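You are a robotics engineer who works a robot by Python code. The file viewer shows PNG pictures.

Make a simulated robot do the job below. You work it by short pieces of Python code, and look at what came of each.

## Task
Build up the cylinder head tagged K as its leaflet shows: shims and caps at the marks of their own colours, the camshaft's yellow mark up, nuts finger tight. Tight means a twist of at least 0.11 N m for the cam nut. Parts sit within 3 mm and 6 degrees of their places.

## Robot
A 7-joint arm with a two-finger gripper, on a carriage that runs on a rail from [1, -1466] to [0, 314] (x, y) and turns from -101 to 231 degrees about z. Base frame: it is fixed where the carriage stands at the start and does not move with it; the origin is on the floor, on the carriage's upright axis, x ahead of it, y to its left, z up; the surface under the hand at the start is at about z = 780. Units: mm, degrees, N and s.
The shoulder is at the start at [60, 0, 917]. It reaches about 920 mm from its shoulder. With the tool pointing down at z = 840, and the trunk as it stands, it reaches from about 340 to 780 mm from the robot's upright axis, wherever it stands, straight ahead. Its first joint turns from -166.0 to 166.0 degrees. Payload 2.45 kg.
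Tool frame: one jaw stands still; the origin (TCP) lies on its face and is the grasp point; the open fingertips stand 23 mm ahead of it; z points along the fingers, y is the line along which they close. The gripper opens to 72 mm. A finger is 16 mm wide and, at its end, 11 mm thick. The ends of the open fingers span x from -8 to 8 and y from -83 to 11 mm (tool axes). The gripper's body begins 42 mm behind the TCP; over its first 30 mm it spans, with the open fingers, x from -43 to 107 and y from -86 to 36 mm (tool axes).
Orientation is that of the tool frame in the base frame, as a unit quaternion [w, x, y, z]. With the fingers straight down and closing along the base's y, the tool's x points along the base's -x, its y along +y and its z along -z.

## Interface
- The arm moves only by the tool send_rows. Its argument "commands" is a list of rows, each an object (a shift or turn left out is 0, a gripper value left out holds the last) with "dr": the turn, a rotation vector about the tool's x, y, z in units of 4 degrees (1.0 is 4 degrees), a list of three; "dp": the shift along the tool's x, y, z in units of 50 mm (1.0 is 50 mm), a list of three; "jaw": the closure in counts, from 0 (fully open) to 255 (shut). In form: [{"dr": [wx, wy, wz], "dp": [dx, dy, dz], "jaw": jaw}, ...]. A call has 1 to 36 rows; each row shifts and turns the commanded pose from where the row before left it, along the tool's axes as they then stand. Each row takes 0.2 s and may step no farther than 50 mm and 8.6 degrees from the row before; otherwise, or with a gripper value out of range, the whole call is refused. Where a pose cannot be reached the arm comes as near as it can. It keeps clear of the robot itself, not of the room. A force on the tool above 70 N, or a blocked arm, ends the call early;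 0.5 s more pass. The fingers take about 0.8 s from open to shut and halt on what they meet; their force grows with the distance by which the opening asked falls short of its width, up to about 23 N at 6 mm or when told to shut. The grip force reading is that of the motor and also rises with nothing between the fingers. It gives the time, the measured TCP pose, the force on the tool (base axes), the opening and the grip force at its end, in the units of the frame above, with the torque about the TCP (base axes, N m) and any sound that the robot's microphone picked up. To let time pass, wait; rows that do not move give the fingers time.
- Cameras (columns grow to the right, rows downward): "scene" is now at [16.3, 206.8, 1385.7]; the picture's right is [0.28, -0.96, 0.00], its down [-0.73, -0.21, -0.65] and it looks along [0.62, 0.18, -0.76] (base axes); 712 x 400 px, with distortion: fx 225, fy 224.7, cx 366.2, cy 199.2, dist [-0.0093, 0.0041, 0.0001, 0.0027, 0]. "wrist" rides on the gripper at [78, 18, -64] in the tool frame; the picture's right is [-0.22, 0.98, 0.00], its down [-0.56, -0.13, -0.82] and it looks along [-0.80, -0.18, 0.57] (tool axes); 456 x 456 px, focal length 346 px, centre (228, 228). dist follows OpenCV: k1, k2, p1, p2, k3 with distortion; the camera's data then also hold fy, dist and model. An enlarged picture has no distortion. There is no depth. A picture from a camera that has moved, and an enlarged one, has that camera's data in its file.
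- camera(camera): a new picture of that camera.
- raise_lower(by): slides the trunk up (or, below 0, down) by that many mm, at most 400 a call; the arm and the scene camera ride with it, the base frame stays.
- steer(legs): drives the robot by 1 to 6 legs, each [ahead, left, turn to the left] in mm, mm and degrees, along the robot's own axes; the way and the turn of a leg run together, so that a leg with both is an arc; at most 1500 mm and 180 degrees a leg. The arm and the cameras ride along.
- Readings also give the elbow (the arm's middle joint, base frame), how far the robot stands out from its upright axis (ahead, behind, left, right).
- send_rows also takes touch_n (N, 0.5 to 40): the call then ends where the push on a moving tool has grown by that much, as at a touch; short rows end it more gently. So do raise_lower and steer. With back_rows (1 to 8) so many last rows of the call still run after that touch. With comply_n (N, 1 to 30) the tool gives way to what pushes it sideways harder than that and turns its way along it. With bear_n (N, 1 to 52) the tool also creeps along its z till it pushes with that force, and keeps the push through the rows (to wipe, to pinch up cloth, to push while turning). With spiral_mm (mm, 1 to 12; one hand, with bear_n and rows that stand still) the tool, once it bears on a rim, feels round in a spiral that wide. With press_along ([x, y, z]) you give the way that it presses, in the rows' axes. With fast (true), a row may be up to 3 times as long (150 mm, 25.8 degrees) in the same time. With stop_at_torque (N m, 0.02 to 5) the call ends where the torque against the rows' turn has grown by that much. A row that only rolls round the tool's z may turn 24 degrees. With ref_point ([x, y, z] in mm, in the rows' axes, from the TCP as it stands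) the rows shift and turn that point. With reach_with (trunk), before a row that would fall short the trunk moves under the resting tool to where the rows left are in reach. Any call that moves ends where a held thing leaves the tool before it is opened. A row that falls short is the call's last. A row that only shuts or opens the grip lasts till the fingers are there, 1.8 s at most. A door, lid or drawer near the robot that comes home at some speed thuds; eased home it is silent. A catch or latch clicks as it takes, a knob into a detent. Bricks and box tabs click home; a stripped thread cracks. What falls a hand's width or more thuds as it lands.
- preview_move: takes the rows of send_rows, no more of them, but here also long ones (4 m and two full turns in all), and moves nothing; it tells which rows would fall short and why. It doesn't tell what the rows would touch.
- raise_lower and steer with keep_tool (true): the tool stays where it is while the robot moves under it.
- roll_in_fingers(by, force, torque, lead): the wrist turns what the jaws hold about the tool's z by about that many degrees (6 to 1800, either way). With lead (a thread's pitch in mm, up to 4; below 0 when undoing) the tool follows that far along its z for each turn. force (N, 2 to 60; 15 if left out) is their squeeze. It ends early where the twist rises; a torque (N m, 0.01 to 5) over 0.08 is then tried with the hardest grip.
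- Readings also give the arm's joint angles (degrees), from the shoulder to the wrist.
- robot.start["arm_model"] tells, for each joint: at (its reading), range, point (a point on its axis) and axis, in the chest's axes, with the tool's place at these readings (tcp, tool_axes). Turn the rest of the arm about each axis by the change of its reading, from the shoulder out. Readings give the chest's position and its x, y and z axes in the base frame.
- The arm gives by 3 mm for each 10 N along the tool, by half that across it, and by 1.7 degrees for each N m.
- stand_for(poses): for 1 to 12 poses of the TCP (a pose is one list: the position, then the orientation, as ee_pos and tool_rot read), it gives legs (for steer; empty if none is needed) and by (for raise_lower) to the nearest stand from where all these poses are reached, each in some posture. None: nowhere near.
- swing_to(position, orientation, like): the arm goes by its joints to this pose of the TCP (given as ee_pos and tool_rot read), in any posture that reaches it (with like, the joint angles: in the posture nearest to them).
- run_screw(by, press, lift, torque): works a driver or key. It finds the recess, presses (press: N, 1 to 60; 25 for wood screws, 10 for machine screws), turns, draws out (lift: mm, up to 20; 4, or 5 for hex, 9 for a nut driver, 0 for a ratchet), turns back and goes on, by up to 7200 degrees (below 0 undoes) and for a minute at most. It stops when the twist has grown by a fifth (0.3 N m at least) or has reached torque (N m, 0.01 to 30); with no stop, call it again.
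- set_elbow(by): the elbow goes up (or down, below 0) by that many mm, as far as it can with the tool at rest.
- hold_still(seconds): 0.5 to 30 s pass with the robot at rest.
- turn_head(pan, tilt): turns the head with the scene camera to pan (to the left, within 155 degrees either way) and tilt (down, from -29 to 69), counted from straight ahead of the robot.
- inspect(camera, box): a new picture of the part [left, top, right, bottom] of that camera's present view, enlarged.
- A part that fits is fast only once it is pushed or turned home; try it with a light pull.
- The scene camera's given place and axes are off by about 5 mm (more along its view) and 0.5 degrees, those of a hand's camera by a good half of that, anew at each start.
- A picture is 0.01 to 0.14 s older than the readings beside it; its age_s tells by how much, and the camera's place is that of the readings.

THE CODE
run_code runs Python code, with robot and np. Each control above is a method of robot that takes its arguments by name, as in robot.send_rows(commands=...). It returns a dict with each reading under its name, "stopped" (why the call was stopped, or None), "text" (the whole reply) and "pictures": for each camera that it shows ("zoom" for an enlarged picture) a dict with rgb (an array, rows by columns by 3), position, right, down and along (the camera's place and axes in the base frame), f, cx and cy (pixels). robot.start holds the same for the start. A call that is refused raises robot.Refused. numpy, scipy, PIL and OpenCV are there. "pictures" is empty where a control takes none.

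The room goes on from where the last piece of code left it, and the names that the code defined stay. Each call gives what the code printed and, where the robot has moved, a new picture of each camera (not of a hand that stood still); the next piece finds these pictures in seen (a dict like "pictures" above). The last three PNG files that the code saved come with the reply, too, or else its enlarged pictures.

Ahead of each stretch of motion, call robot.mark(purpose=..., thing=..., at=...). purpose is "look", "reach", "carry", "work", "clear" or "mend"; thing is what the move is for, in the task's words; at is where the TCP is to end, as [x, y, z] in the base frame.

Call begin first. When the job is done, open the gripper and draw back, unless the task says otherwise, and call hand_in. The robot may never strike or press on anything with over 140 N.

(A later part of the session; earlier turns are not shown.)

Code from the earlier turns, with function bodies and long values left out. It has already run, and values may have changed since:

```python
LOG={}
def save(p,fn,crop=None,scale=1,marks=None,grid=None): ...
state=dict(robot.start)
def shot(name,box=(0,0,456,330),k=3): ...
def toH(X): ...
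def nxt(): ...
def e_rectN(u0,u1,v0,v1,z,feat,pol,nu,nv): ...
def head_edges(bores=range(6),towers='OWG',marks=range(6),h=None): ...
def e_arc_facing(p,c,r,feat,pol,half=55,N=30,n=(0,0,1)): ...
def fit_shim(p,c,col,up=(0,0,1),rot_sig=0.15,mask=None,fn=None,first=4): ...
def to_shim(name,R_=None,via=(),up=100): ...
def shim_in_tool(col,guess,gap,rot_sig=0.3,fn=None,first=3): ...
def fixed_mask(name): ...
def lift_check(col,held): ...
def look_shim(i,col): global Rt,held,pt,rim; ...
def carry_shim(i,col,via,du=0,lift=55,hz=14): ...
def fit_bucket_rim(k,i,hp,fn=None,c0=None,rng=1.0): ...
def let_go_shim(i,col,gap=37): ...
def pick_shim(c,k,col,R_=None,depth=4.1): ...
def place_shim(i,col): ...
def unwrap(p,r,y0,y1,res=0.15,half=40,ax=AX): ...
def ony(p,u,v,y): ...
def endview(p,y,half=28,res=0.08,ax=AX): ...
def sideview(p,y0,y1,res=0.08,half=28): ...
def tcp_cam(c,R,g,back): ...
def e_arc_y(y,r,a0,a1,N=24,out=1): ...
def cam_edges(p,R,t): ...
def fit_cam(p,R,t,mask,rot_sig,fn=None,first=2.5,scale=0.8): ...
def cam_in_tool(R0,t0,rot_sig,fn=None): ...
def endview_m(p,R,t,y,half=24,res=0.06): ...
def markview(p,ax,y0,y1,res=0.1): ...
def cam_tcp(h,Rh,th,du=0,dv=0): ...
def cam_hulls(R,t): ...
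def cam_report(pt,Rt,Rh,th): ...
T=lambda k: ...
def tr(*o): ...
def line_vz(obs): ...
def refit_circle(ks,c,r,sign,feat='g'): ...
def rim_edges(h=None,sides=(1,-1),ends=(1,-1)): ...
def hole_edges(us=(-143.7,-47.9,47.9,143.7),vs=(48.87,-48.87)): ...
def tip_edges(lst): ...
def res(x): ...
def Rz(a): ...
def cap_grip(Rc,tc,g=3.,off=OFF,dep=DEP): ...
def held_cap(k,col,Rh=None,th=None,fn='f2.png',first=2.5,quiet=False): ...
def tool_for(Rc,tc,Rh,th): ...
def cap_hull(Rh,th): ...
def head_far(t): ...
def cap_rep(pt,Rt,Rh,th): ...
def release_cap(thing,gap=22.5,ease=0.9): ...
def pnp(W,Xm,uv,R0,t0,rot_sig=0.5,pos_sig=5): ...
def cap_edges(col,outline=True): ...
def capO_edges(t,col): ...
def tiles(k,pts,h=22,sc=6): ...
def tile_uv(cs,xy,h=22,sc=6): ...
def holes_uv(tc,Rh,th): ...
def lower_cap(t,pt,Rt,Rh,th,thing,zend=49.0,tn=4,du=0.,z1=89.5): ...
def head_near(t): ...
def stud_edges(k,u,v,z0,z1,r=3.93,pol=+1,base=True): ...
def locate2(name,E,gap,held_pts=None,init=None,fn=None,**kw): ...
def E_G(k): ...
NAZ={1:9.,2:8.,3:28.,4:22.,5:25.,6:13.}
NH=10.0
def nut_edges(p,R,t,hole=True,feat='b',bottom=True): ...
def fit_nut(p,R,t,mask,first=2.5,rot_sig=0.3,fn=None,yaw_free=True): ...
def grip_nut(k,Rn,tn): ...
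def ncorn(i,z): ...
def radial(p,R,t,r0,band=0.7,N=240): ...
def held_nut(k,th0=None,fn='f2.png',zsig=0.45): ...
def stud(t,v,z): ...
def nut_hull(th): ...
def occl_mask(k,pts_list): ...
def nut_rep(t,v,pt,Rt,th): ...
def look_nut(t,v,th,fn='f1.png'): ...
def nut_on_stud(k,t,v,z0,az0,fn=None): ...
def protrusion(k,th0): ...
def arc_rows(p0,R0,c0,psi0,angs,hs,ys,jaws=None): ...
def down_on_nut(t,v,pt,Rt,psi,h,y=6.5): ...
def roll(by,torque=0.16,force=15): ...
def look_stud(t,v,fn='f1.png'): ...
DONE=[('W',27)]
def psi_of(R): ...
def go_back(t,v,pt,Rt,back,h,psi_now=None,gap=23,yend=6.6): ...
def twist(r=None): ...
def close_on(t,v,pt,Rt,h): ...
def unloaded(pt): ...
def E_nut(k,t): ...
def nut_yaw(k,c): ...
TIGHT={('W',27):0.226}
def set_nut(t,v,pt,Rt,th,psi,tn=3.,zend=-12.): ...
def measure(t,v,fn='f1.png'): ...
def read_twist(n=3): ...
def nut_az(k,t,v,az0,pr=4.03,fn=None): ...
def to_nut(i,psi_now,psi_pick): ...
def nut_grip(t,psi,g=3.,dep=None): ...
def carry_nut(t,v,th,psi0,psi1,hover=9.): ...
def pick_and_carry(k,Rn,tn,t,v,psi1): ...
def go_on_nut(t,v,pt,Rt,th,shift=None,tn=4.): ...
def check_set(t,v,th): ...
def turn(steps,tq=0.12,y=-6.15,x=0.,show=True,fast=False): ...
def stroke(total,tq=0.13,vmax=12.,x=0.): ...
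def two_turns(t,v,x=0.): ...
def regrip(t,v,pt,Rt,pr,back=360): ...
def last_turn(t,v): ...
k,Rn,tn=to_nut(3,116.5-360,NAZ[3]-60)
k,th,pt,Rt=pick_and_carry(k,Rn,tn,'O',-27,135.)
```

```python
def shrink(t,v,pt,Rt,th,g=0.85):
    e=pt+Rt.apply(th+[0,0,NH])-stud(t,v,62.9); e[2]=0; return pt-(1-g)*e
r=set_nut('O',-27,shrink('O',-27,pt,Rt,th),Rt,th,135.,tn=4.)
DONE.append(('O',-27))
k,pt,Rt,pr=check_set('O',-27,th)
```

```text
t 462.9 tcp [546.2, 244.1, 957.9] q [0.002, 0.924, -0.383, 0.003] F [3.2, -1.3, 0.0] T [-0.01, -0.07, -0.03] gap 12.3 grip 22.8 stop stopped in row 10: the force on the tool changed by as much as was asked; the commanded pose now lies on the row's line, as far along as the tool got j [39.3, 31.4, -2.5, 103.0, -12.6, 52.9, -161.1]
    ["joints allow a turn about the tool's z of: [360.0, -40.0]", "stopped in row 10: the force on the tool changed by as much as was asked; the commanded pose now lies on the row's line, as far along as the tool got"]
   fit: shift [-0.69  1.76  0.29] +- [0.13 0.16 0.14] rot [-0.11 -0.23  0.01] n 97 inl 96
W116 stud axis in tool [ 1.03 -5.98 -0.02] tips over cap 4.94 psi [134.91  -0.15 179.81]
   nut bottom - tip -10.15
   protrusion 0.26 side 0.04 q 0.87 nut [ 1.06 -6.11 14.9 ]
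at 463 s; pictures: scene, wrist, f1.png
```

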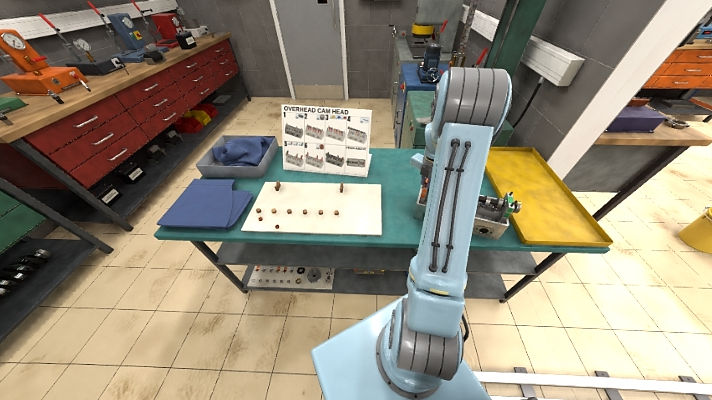

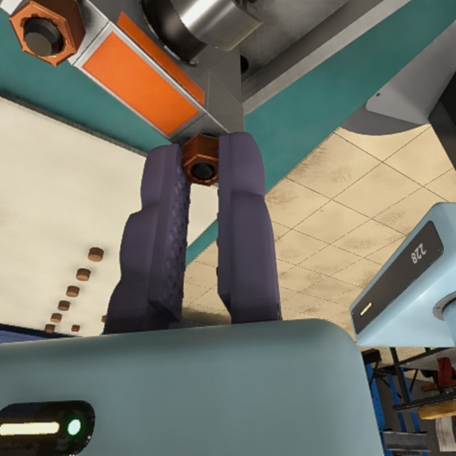

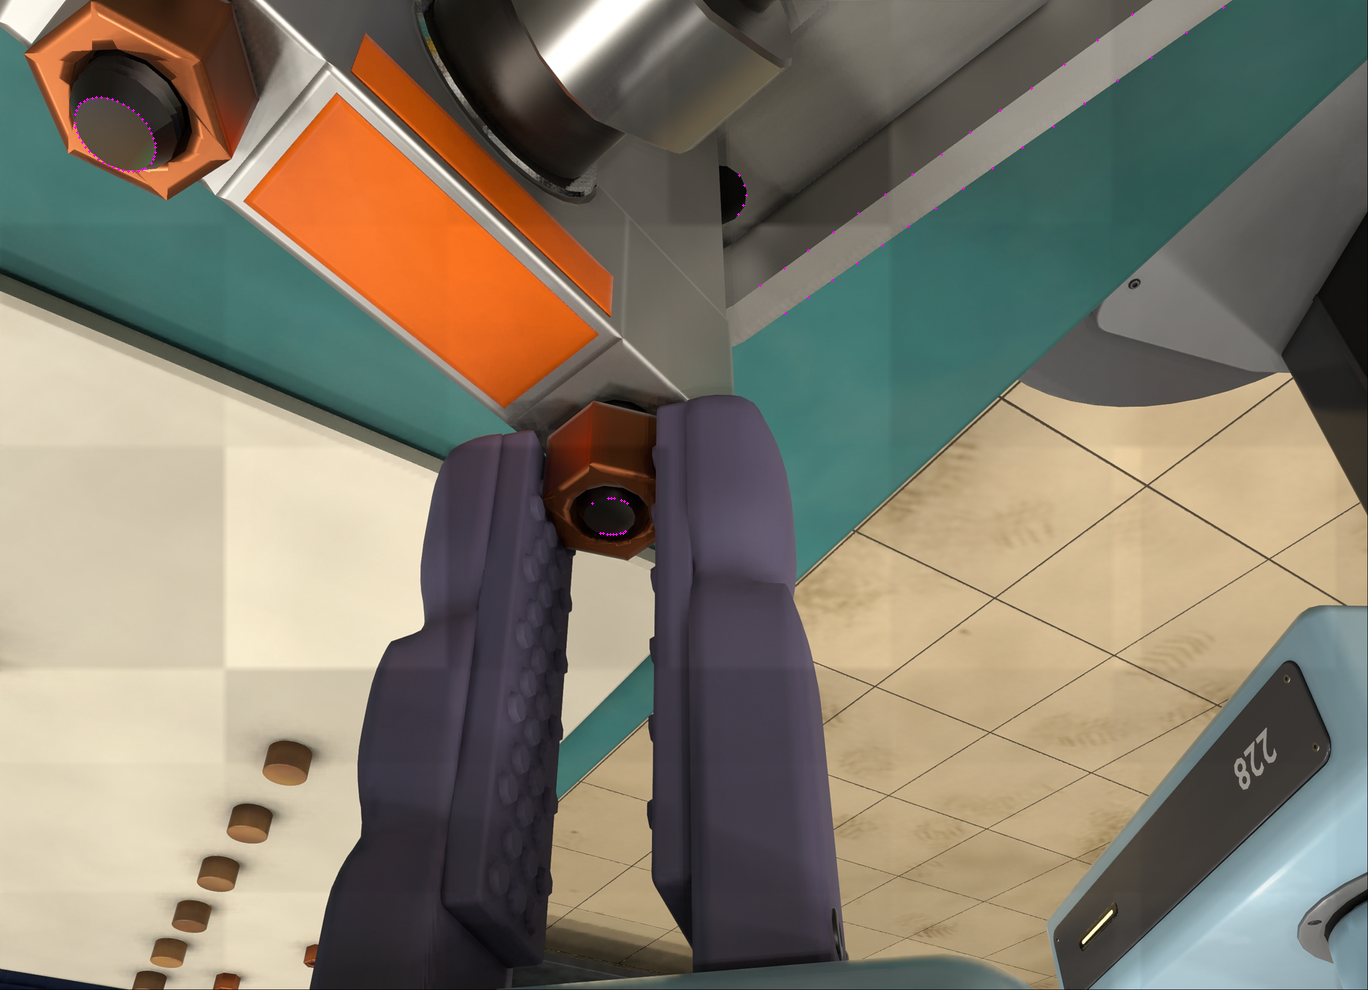

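```python
two_turns('O',-27,x=1.0)
```

```text
t 469.8 tcp [547.5, 242.9, 958.4] q [0.001, 0.922, -0.386, 0.001] F [-1.3, 0.6, -3.3] T [0.04, -0.04, 0.06] gap 12.3 grip 22.9 stop None j [-4.7, 75.9, -95.5, 103.0, 38.4, 112.1, 119.7]
    ["joints allow a turn about the tool's z of: [90.0, -360.0]"]
   twist 0.052 psi 135.0 -> 134.6 elbow [396.2, 533.5, 1117.1]
   fit: shift [-0.13 -0.12 -0.21] +- [0.16 0.2  0.18] rot [-0.15 -0.15  0.02] n 99 inl 92
W117 stud axis in tool [ 0.99 -5.95 -0.01] tips over cap 3.83 psi [134.62   0.03 179.92]
   protrusion 1.41 side 0.02 q 0.79 nut [ 1.45 -5.97 14.6 ]
t 474.5 tcp [545.2, 241.1, 958.4] q [0.002, 0.924, -0.383, 0.003] F [0.4, -0.6, 0.0] T [-0.01, 0.01, 0.03] gap 23.2 grip 0.0 stop None j [39.6, 31.5, -2.3, 103.1, -12.7, 52.6, -160.8]
    ["joints allow a turn about the tool's z of: [360.0, -40.0]"]
   elbow [294.3, 296.0, 1341.6]
   fit: shift [ 0.71  1.51 -1.24] +- [0.11 0.11 0.11] rot [-0.05 -0.22 -0.05] n 122 inl 111
W118 stud axis in tool [ 0.41 -7.14 -0.02] tips over cap 4.15 psi [134.84  -0.26 179.86]
t 475.2 tcp [545.7, 241.9, 957.0] q [0.002, 0.923, -0.384, 0.003] F [0.1, 0.9, 0.8] T [0.05, -0.03, 0.0] gap 12.4 grip 22.6 stop None j [39.5, 31.6, -2.2, 102.9, -12.7, 52.6, -160.8]
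    ["joints allow a turn about the tool's z of: [360.0, -40.0]"]
t 482.6 tcp [547.1, 241.6, 955.5] q [0.002, 0.924, -0.382, 0.002] F [-0.6, 0.9, -2.4] T [-0.02, -0.06, 0.02] gap 12.4 grip 23.0 stop None j [-4.6, 75.4, -95.2, 102.8, 38.3, 111.5, 119.8]
    ["joints allow a turn about the tool's z of: [90.0, -360.0]"]
   twist 0.013 psi 134.8 -> 135.1 elbow [393.7, 530.9, 1117.6]
   fit: shift [ 0.54  1.16 -0.  ] +- [0.15 0.2  0.19] rot [-0.13 -0.26  0.09] n 93 inl 87
W119 stud axis in tool [ 0.08 -5.91 -0.02] tips over cap 2.48 psi [135.03   0.01 179.85]
   protrusion 2.72 side 0.04 q 0.75 nut [ 0.5  -5.96 14.6 ]
t 487.9 tcp [545.9, 242.1, 958.9] q [0.0, 0.924, -0.382, 0.002] F [1.4, -0.6, 0.2] T [0.01, -0.02, -0.02] gap 23.5 grip 0.0 stop None j [42.1, 31.6, 1.1, 102.9, -14.8, 52.7, -159.2]
    ["joints allow a turn about the tool's z of: [360.0, -40.0]"]
   elbow [290.6, 291.8, 1339.2]
   fit: shift [1.11 0.83 0.57] +- [0.12 0.13 0.13] rot [-0.08 -0.22  0.11] n 111 inl 102
W120 stud axis in tool [ 0.02 -6.71  0.01] tips over cap 3.76 psi [ 134.92    0.   -179.9 ]
t 488.6 tcp [545.7, 242.8, 956.2] q [-0.001, 0.924, -0.382, 0.002] F [1.6, 2.1, -0.7] T [0.01, 0.04, 0.02] gap 12.3 grip 22.3 stop None j [42.2, 31.8, 1.2, 103.0, -14.7, 52.4, -159.1]
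    ["joints allow a turn about the tool's z of: [360.0, -40.0]"]
at 489 s; pictures: scene, wrist, f1.png
```

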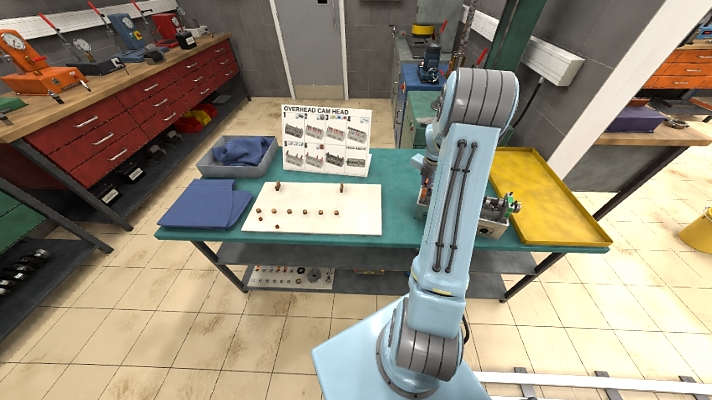

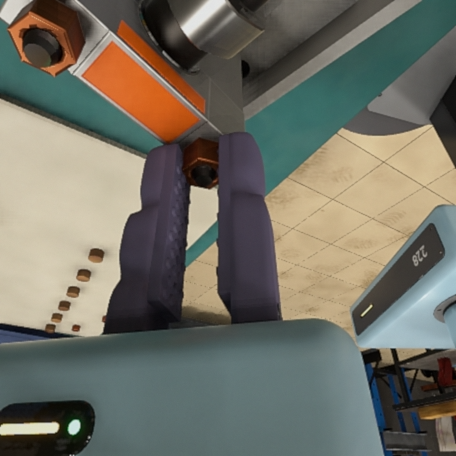

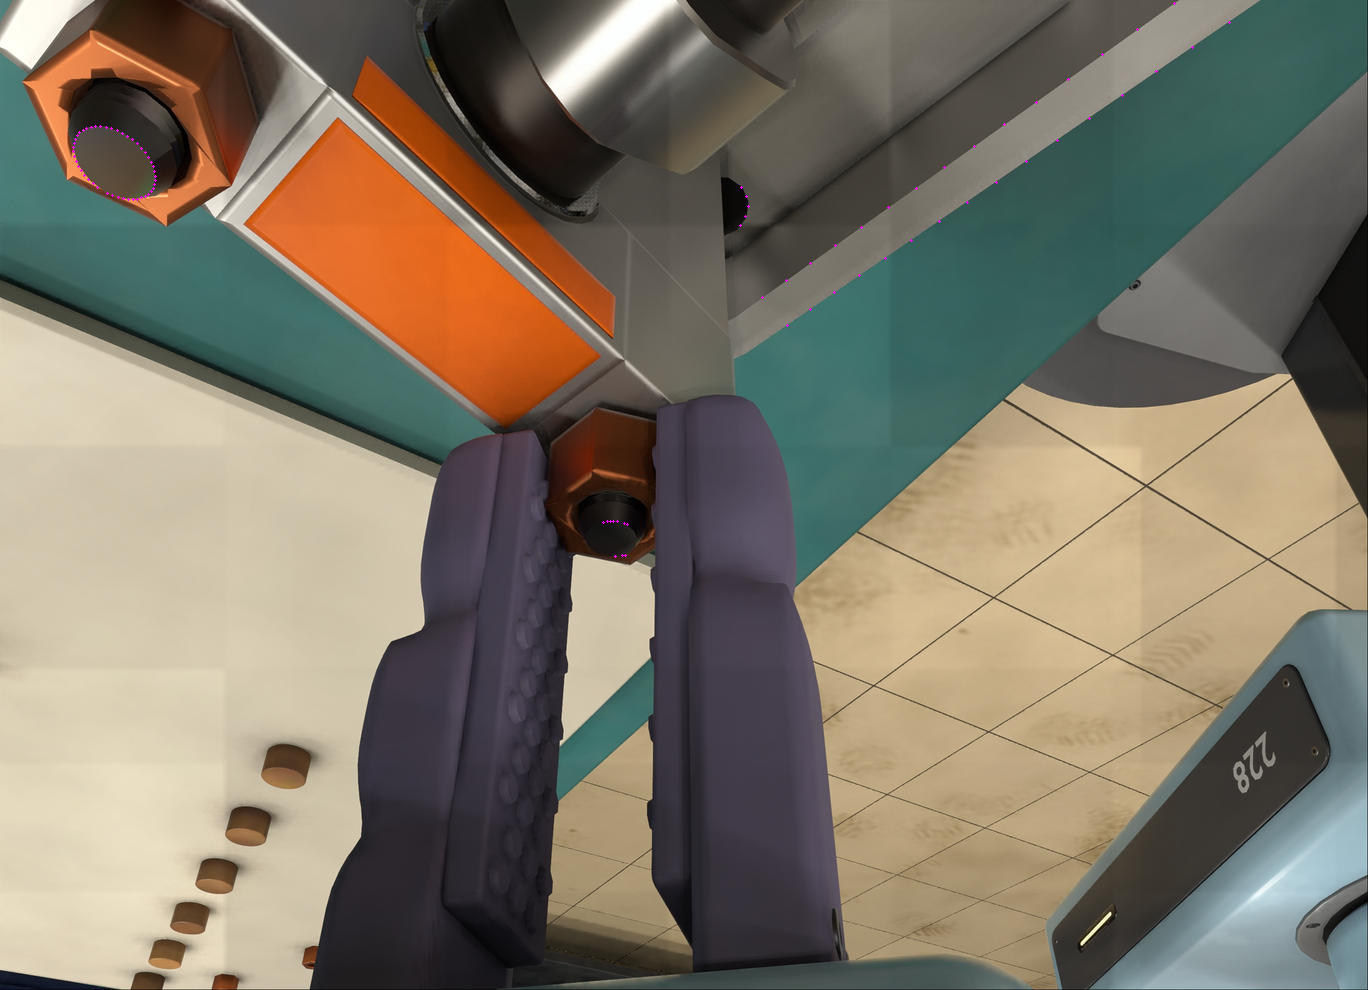

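```python
last_turn('O',-27)
```

```text
t 495.4 tcp [547.2, 241.8, 954.6] q [-0.002, 0.94, -0.342, 0.003] F [-1.2, 3.1, -0.1] T [-0.05, -0.02, 0.01] gap 12.3 grip 23.3 stop None j [-4.6, 71.7, -91.0, 102.9, 39.1, 105.1, 119.1]
    ["joints allow a turn about the tool's z of: [90.0, -360.0]"]
   twist -0.008 psi 135.1 -> 140.0 elbow [390.3, 528.8, 1144.3]
t 498.0 tcp [546.0, 244.2, 953.8] q [-0.002, 0.85, -0.526, 0.001] F [0.2, 0.1, 0.8] T [0.01, 0.0, 0.24] gap 12.3 grip 22.8 stop None j [-4.7, 76.5, -96.0, 103.2, 38.5, 113.2, 137.0]
    ["joints allow a turn about the tool's z of: [70.0, -360.0]"]
   twist 0.240 psi 140.0 -> 116.5 elbow [393.4, 531.1, 1110.1]
   protrusion 1.33 side 0.73 q 0.64 nut [-0.15 -6.19 14.6 ]
   nut yaw in hand 3.35 [-0.32 -6.09 14.39]
at 498 s; pictures: scene, wrist, f1.png
```

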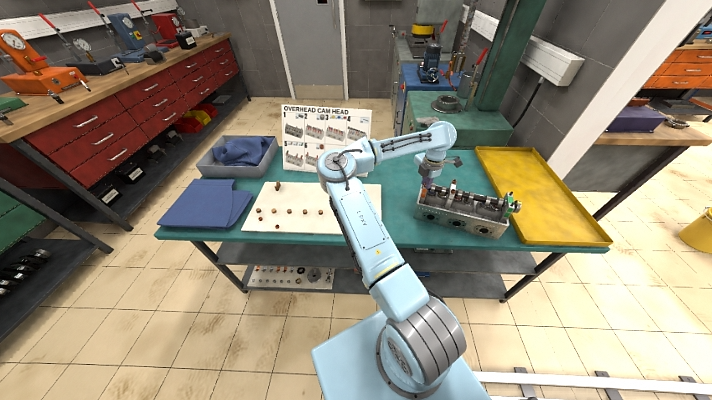

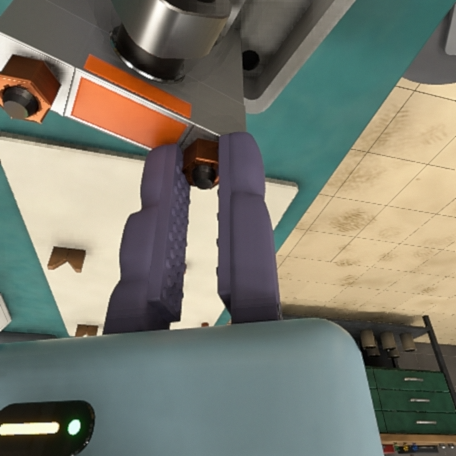

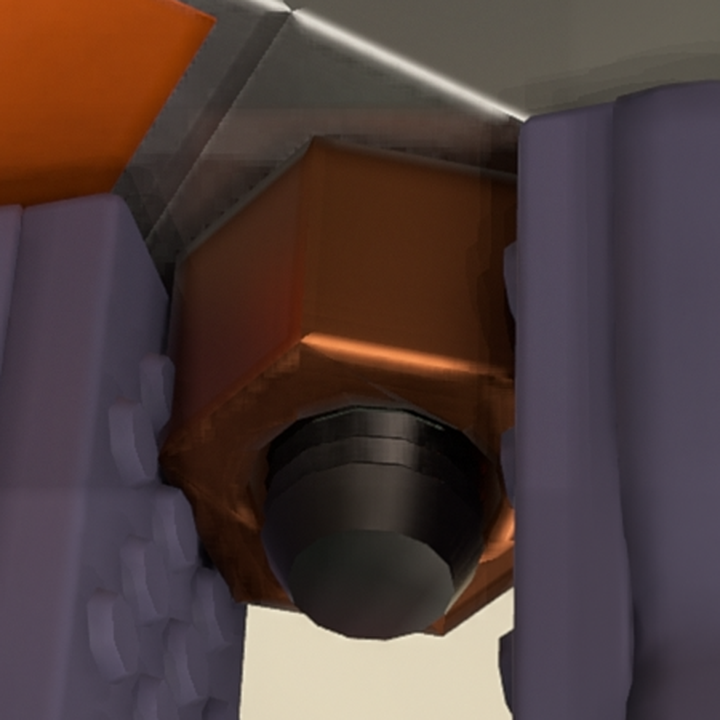

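```python
k,Rn,tn=to_nut(2,116.5-360,NAZ[2]+1.5-60)
```

```text
t 504.6 tcp [459.5, 806.2, 840.6] q [0.002, 0.427, 0.904, -0.003] F [0.5, -0.3, -0.2] T [-0.01, -0.01, -0.01] gap 20.3 grip 0.1 stop None j [-45.7, 67.9, -54.7, 77.1, 35.7, 75.7, 43.3]
    ["joints allow a turn about the tool's z of: [180.0, -280.0]"]
   rows 26 err [ 2.34  0.24 -1.9 ] rot err [-0.41 -0.06 -0.07]
   fit: shift [-0.02  0.05  0.07] +- [0.04 0.12 0.16] rot [ 0.04 -0.01  0.05] n 188 inl 154
W122 [448.94 801.09 799.73] [-52.69  -0.04   0.15]
at 505 s; pictures: scene, wrist, f1.png
```

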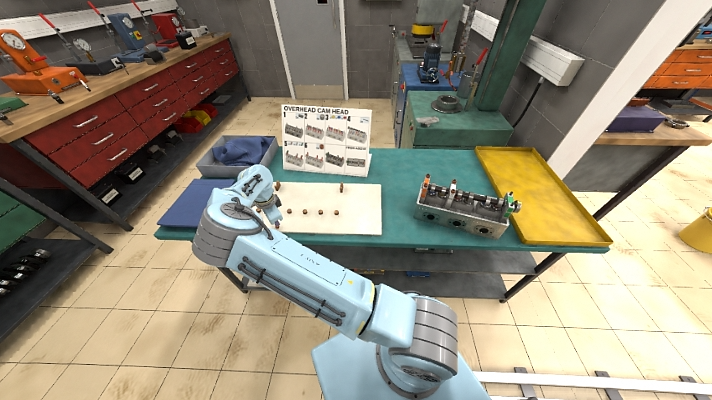

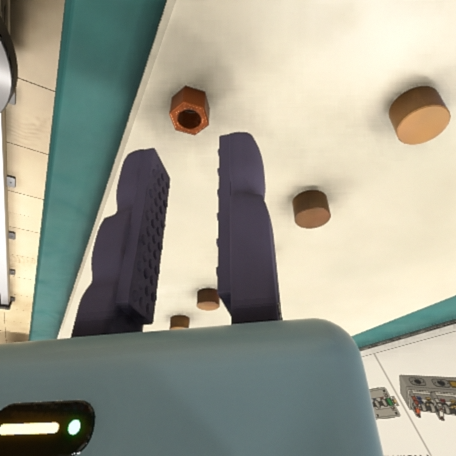

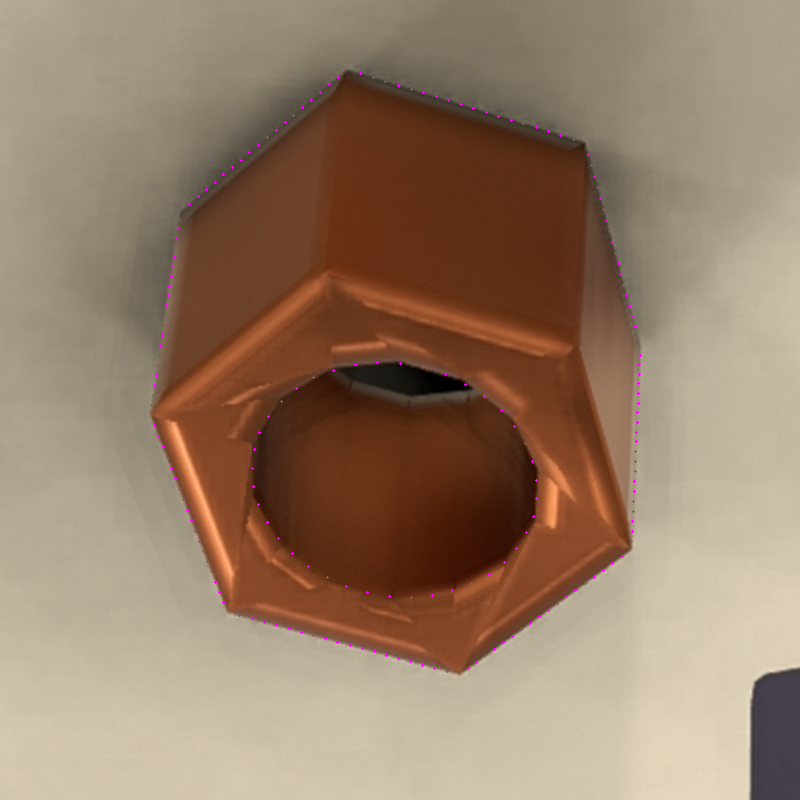

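```python
def pick_and_carry(k,Rn,tn,t,v,psi1,hover=10.):
    psi0=Rn.as_euler('ZYX',degrees=True)[0]
    r=grip_nut(k,Rn,tn); assert 11.8<r['finger_gap']<13.2
    k=nxt(); shot(k,(110,60,300,250),k=6); Rh,th=held_nut(k,fn='f2.png'); assert abs(th[0])<1.8 and abs(th[2]-14.8)<1.8
    carry_nut(t,v,th,psi0,psi1,hover)
    return look_nut(t,v,th)
k,th,pt,Rt=pick_and_carry(k,Rn,tn,'G',27,111.)
```

```text
t 506.5 tcp [454.6, 804.8, 814.6] q [-0.001, 0.444, 0.896, -0.002] F [-0.3, 0.7, 0.7] T [0.0, 0.0, 0.01] gap 12.2 grip 23.1 stop None j [-46.1, 69.8, -53.9, 78.4, 39.0, 72.9, 45.0]
    ['mean force: [0.09, 0.05, -0.01]', "joints allow a turn about the tool's z of: [170.0, -280.0]"]
   rows 7 err [ 0.09 -0.53  0.07] rot err [-0.15  0.2  -0.03]
   held nut [-0.12 -6.23 14.39] depth votes [ 0.12  0.6  -0.57]
t 512.1 tcp [511.4, -46.2, 977.3] q [-0.002, 0.823, -0.569, 0.002] F [1.0, 0.0, 0.1] T [-0.03, -0.02, -0.03] gap 12.2 grip 22.6 stop None j [68.2, 42.0, -3.7, 78.2, -16.2, 70.2, -172.4]
    ["joints allow a turn about the tool's z of: [360.0, -20.0]"]
   rows 26 err [-0.67 -0.16 -0.77] rot err [ 0.06 -0.32 -0.32]
   held nut [-0.28 -6.22 14.5 ] depth votes [ 0.92 -0.16 -0.53]
   fit: shift [ 1.24  0.64 -0.59] +- [0.06 0.06 0.05] rot [-0.15 -0.02  0.  ] n 301 inl 277
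   nut bottom - stud tip [-0.39 -1.64  9.14] tilt [0.31 0.18]
at 512 s; pictures: scene, wrist, f2.png, f1.png
```

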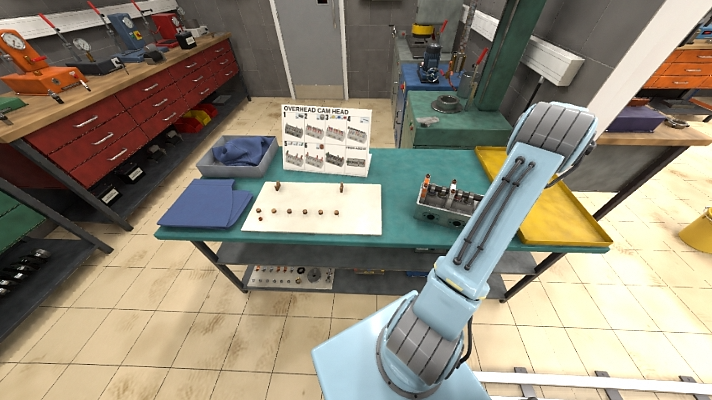

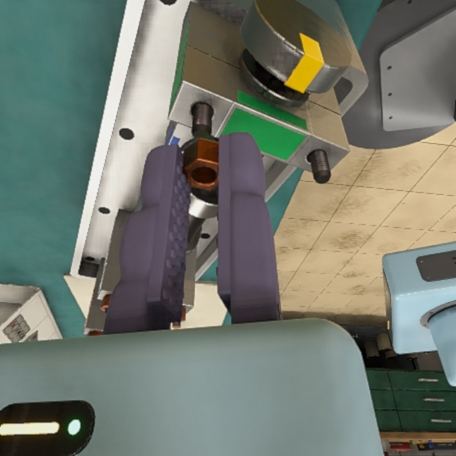

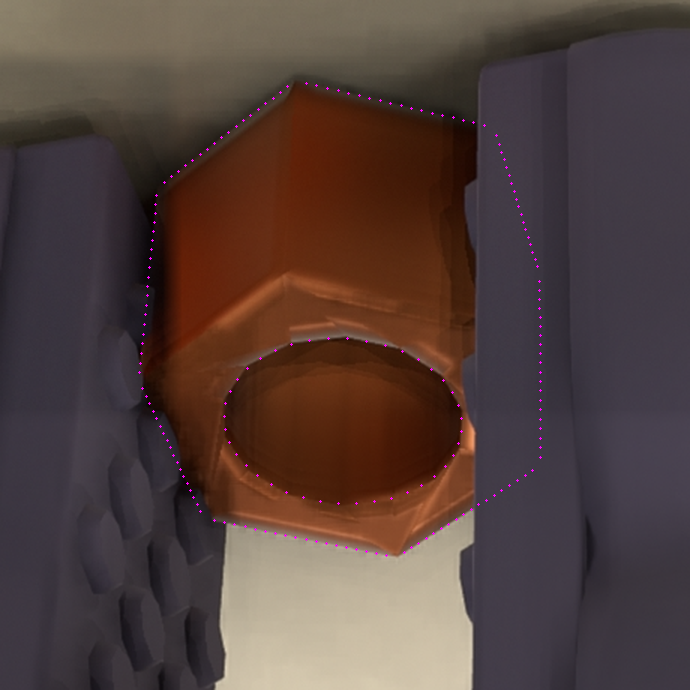

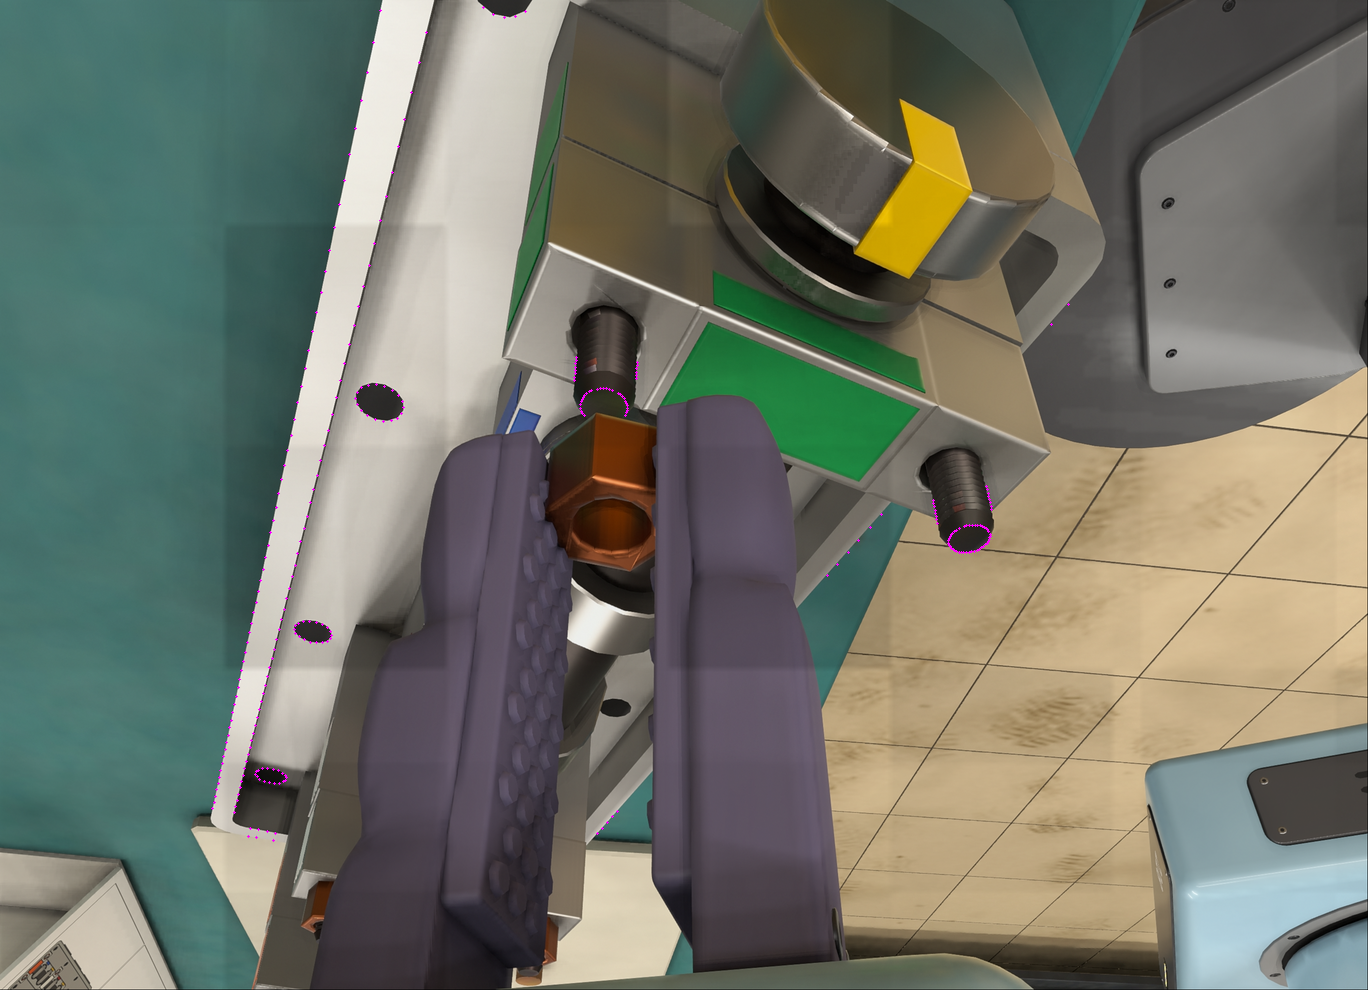

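```python
r=set_nut('G',27,shrink('G',27,pt,Rt,th),Rt,th,109.,tn=4.)
DONE.append(('G',27))
k,pt,Rt,pr=check_set('G',27,th)
```

```text
t 514.5 tcp [513.4, -46.8, 957.6] q [0.003, 0.816, -0.579, 0.0] F [0.1, -0.2, 0.7] T [0.01, -0.05, 0.03] gap 12.2 grip 23.3 stop stopped in row 10: the force on the tool changed by as much as was asked; the commanded pose now lies on the row's line, as far along as the tool got j [74.2, 43.7, 7.1, 79.0, -24.7, 67.8, -163.3]
    ["joints allow a turn about the tool's z of: [360.0, -20.0]", "stopped in row 10: the force on the tool changed by as much as was asked; the commanded pose now lies on the row's line, as far along as the tool got"]
   fit: shift [ 1.36 -1.09  0.88] +- [0.09 0.07 0.05] rot [-0.19  0.03 -0.  ] n 268 inl 248
W125 stud axis in tool [ 0.   -6.08 -0.02] tips over cap 4.40 psi [109.23   0.03 179.76]
   nut bottom - tip -10.31
   protrusion 0.29 side 0.01 q 0.91 nut [-0.05 -6.13 14.5 ]
at 514 s; pictures: scene, wrist, f1.png
```

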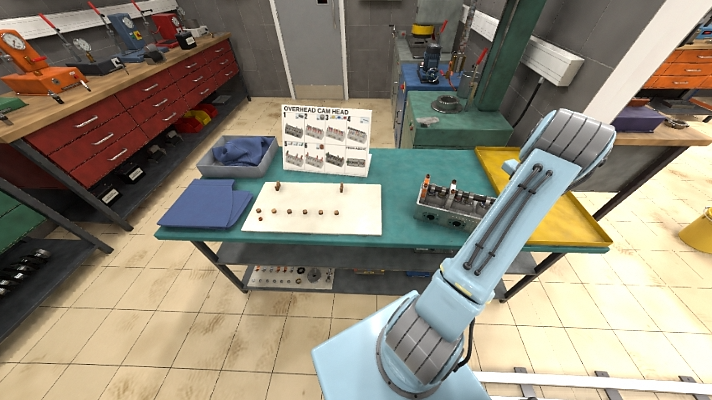

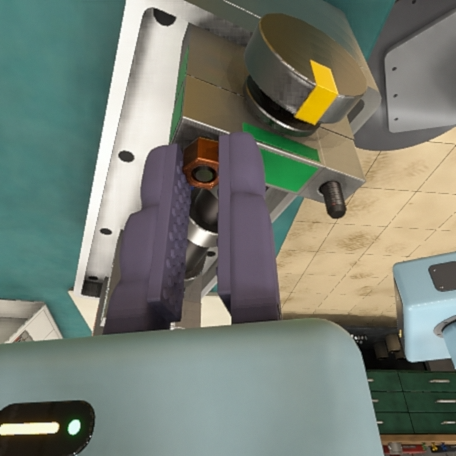

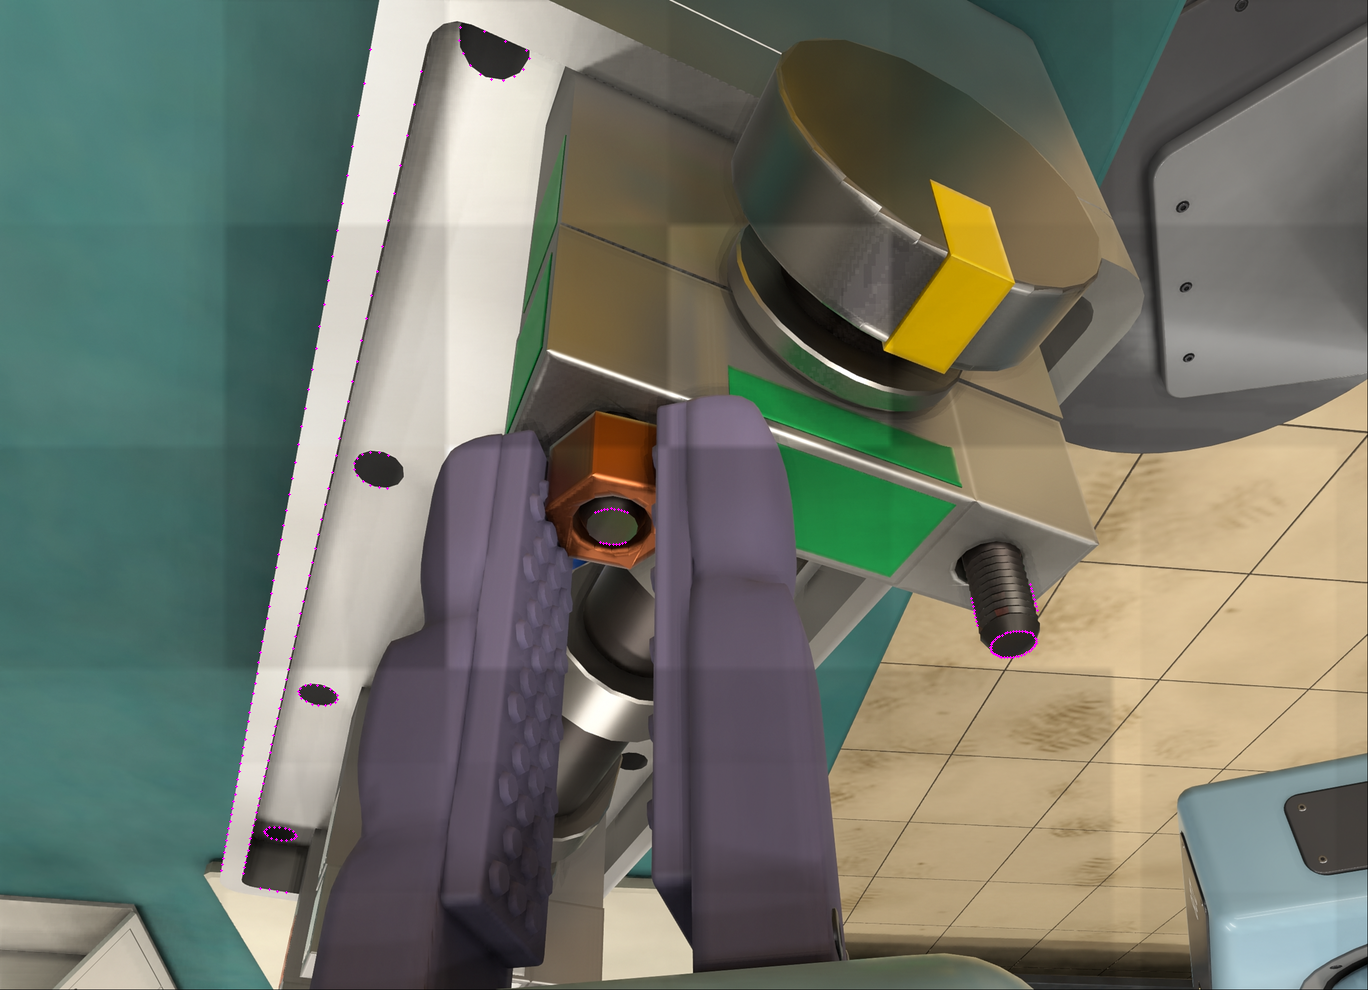

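```python
two_turns('G',27,x=0.0)
```

```text
t 521.2 tcp [512.8, -46.6, 955.7] q [0.001, 0.817, -0.577, -0.003] F [-1.5, 0.6, -4.2] T [0.03, -0.02, 0.02] gap 12.2 grip 22.7 stop None j [34.7, 73.2, -86.5, 78.9, 37.4, 109.3, 132.5]
    ["joints allow a turn about the tool's z of: [80.0, -360.0]"]
   twist 0.013 psi 109.3 -> 109.5 elbow [436.3, 269.5, 1127.5]
   fit: shift [ 0.83 -0.23 -1.  ] +- [0.11 0.09 0.05] rot [-0.1   0.08  0.04] n 264 inl 241
W126 stud axis in tool [ 0.04 -6.05 -0.03] tips over cap 3.35 psi [109.53   0.17 179.74]
   protrusion 1.58 side 0.01 q 0.84 nut [ 0.06 -6.08 14.6 ]
t 526.0 tcp [512.4, -47.0, 956.1] q [0.001, 0.815, -0.58, 0.003] F [-0.7, -0.9, -0.1] T [-0.03, 0.0, -0.05] gap 23.4 grip 0.0 stop None j [74.8, 43.5, 7.9, 79.5, -25.0, 66.9, -162.7]
    ["joints allow a turn about the tool's z of: [360.0, -20.0]"]
   elbow [275.1, 125.0, 1282.8]
   fit: shift [1.51 0.01 0.92] +- [0.1  0.12 0.08] rot [-0.24  0.08  0.02] n 149 inl 138
W127 stud axis in tool [-0.39 -6.61  0.02] tips over cap 3.73 psi [ 109.19   -0.16 -179.8 ]
t 526.9 tcp [512.5, -46.1, 956.1] q [0.001, 0.815, -0.58, 0.003] F [-3.0, 0.3, 0.0] T [-0.04, 0.06, -0.01] gap 12.3 grip 22.5 stop None j [74.7, 43.5, 7.9, 79.5, -25.0, 66.9, -162.6]
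    ["joints allow a turn about the tool's z of: [360.0, -20.0]"]
t 533.7 tcp [511.5, -46.0, 957.3] q [0.001, 0.816, -0.578, 0.0] F [-2.2, -0.3, -0.2] T [0.02, 0.01, 0.03] gap 12.3 grip 23.2 stop None j [34.5, 73.5, -86.8, 79.4, 38.0, 109.2, 132.4]
    ["joints allow a turn about the tool's z of: [80.0, -360.0]"]
   twist 0.027 psi 109.1 -> 109.4 elbow [437.3, 270.7, 1126.6]
   fit: shift [ 0.8  -0.34  1.22] +- [0.09 0.08 0.05] rot [-0.08  0.03  0.03] n 262 inl 240
W128 stud axis in tool [ 0.47 -6.13 -0.01] tips over cap 2.61 psi [109.28  -0.04 179.94]
   protrusion 2.71 side 0.02 q 0.88 nut [ 0.95 -5.93 14.6 ]
t 538.4 tcp [513.3, -46.6, 955.4] q [0.001, 0.816, -0.577, 0.001] F [-0.7, 0.9, -0.3] T [-0.03, -0.02, -0.02] gap 23.3 grip 0.1 stop None j [75.0, 43.8, 8.3, 79.2, -25.4, 67.3, -162.8]
    ["joints allow a turn about the tool's z of: [360.0, -20.0]"]
   elbow [273.5, 128.1, 1279.4]
   fit: shift [ 1.04 -0.85 -0.18] +- [0.09 0.11 0.08] rot [-0.23  0.01  0.02] n 150 inl 138
W129 stud axis in tool [-0.68 -6.56  0.01] tips over cap 2.80 psi [ 109.36    0.06 -179.89]
t 539.1 tcp [511.9, -45.0, 956.7] q [0.001, 0.816, -0.578, 0.001] F [0.3, -0.6, 0.4] T [0.01, -0.01, 0.0] gap 12.3 grip 22.6 stop None j [74.9, 43.7, 8.3, 79.4, -25.3, 67.1, -162.6]
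    ["joints allow a turn about the tool's z of: [360.0, -20.0]"]
at 539 s; pictures: scene, wrist, f1.png
```

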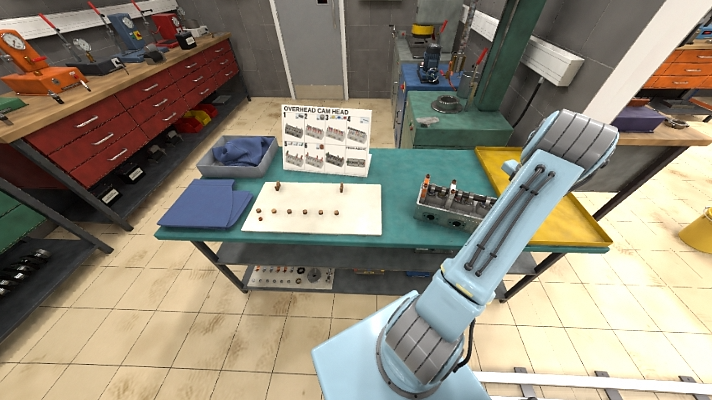

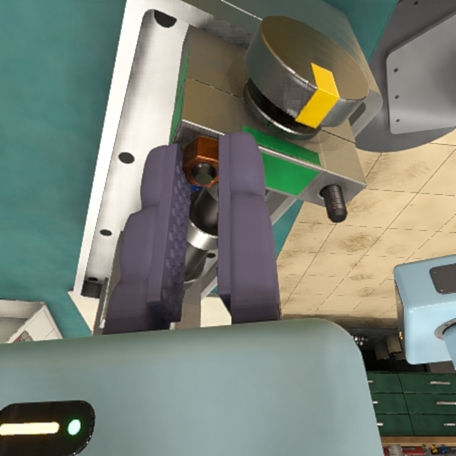

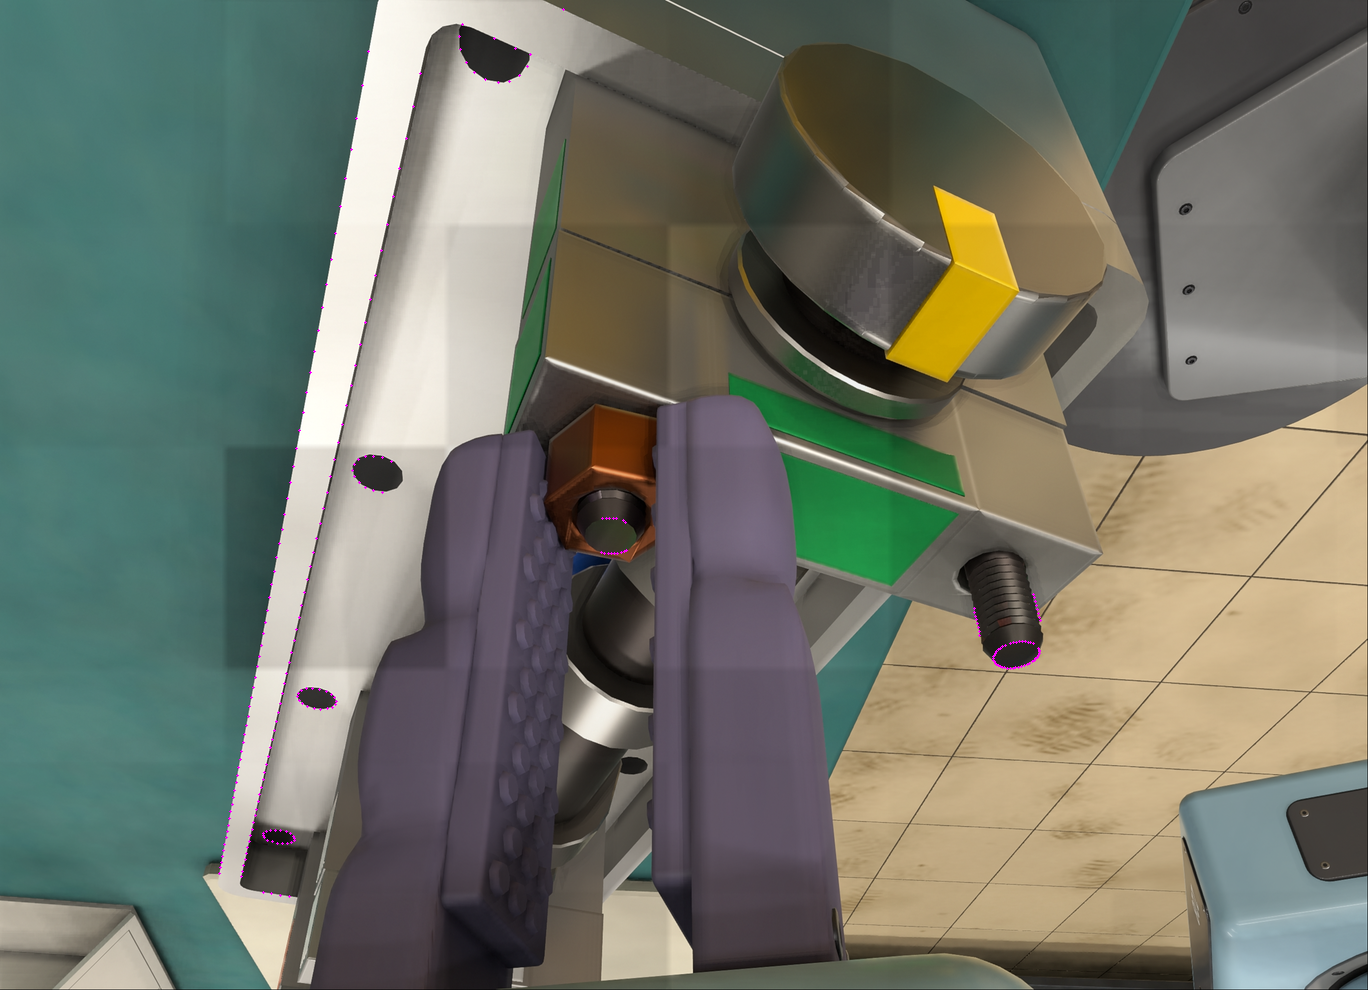

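```python
last_turn('G',27)
```

```text
t 546.0 tcp [512.1, -46.5, 954.6] q [0.002, 0.841, -0.541, 0.002] F [-1.8, -1.2, -0.2] T [-0.02, 0.0, -0.03] gap 12.3 grip 22.7 stop None j [34.6, 72.9, -85.6, 79.5, 38.0, 107.6, 128.3]
    ["joints allow a turn about the tool's z of: [80.0, -360.0]"]
   twist -0.028 psi 109.4 -> 114.5 elbow [439.0, 271.6, 1131.3]
t 548.8 tcp [512.9, -44.5, 955.8] q [0.002, 0.711, -0.703, 0.003] F [-1.0, 1.2, 0.1] T [0.0, 0.13, 0.19] gap 12.3 grip 22.9 stop None j [34.0, 76.4, -90.8, 80.2, 39.5, 113.3, 147.7]
    ["joints allow a turn about the tool's z of: [60.0, -360.0]"]
   twist 0.182 psi 114.5 -> 90.6 elbow [441.1, 273.6, 1111.5]
   protrusion 3.94 side 0.01 q 0.89 nut [ 1.1  -5.98 14.6 ]
   nut yaw in hand 3.56 [ 0.51 -6.09 14.71]
at 549 s; pictures: scene, wrist, f1.png
```

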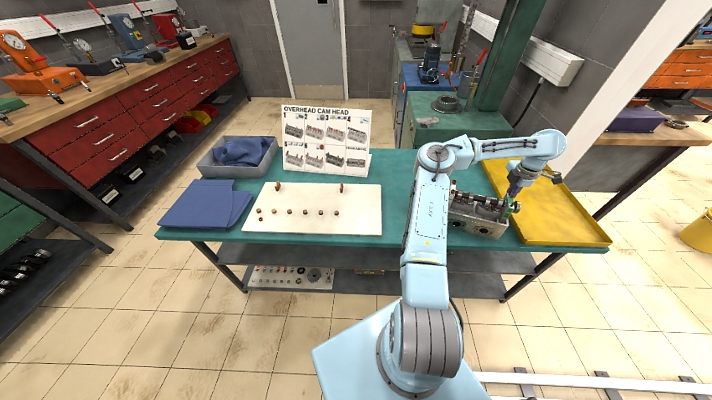

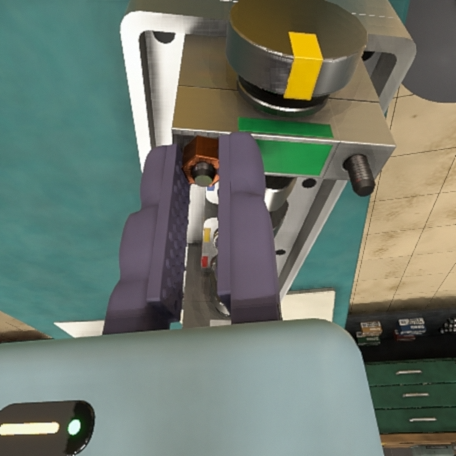

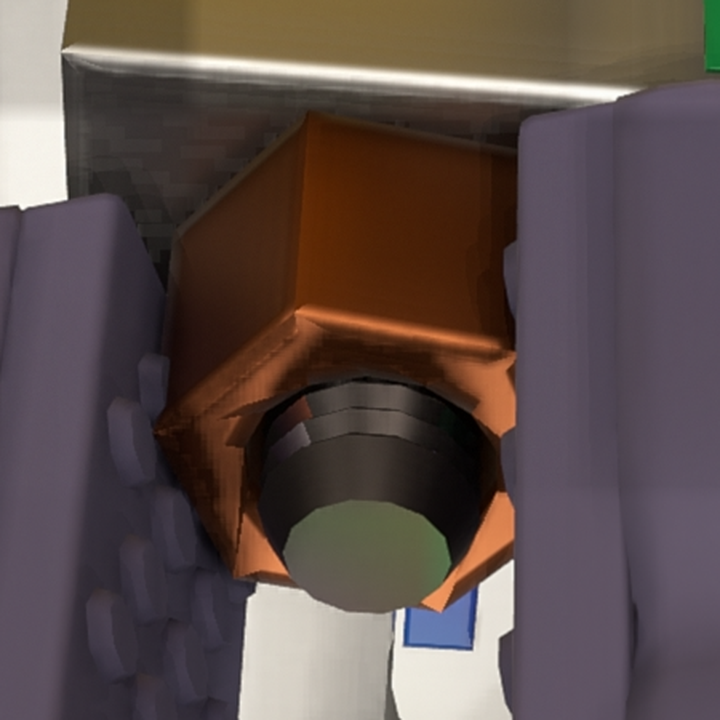

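```python
k,Rn,tn=to_nut(1,90.6-360,NAZ[1]-60); print(state['elbow'])
```

```text
t 556.0 tcp [493.2, 884.6, 844.3] q [0.002, 0.429, 0.903, 0.003] F [-0.3, 0.1, 0.0] T [-0.04, -0.02, -0.02] gap 20.4 grip 0.0 stop None j [-36.4, 74.7, -48.8, 47.4, 24.2, 86.6, 56.9]
    ["joints allow a turn about the tool's z of: [130.0, -260.0]"]
   rows 29 err [1.19 0.97 1.8 ] rot err [ 0.21 -0.35  0.18]
   fit: shift [-0.05  0.11  0.15] +- [0.04 0.12 0.17] rot [0.02 0.04 0.06] n 188 inl 165
W131 [481.81 878.72 799.01] [-53.16  -0.04   0.12]
[235.8, 694.5, 1095.5]
at 556 s; pictures: scene, wrist, f1.png
```

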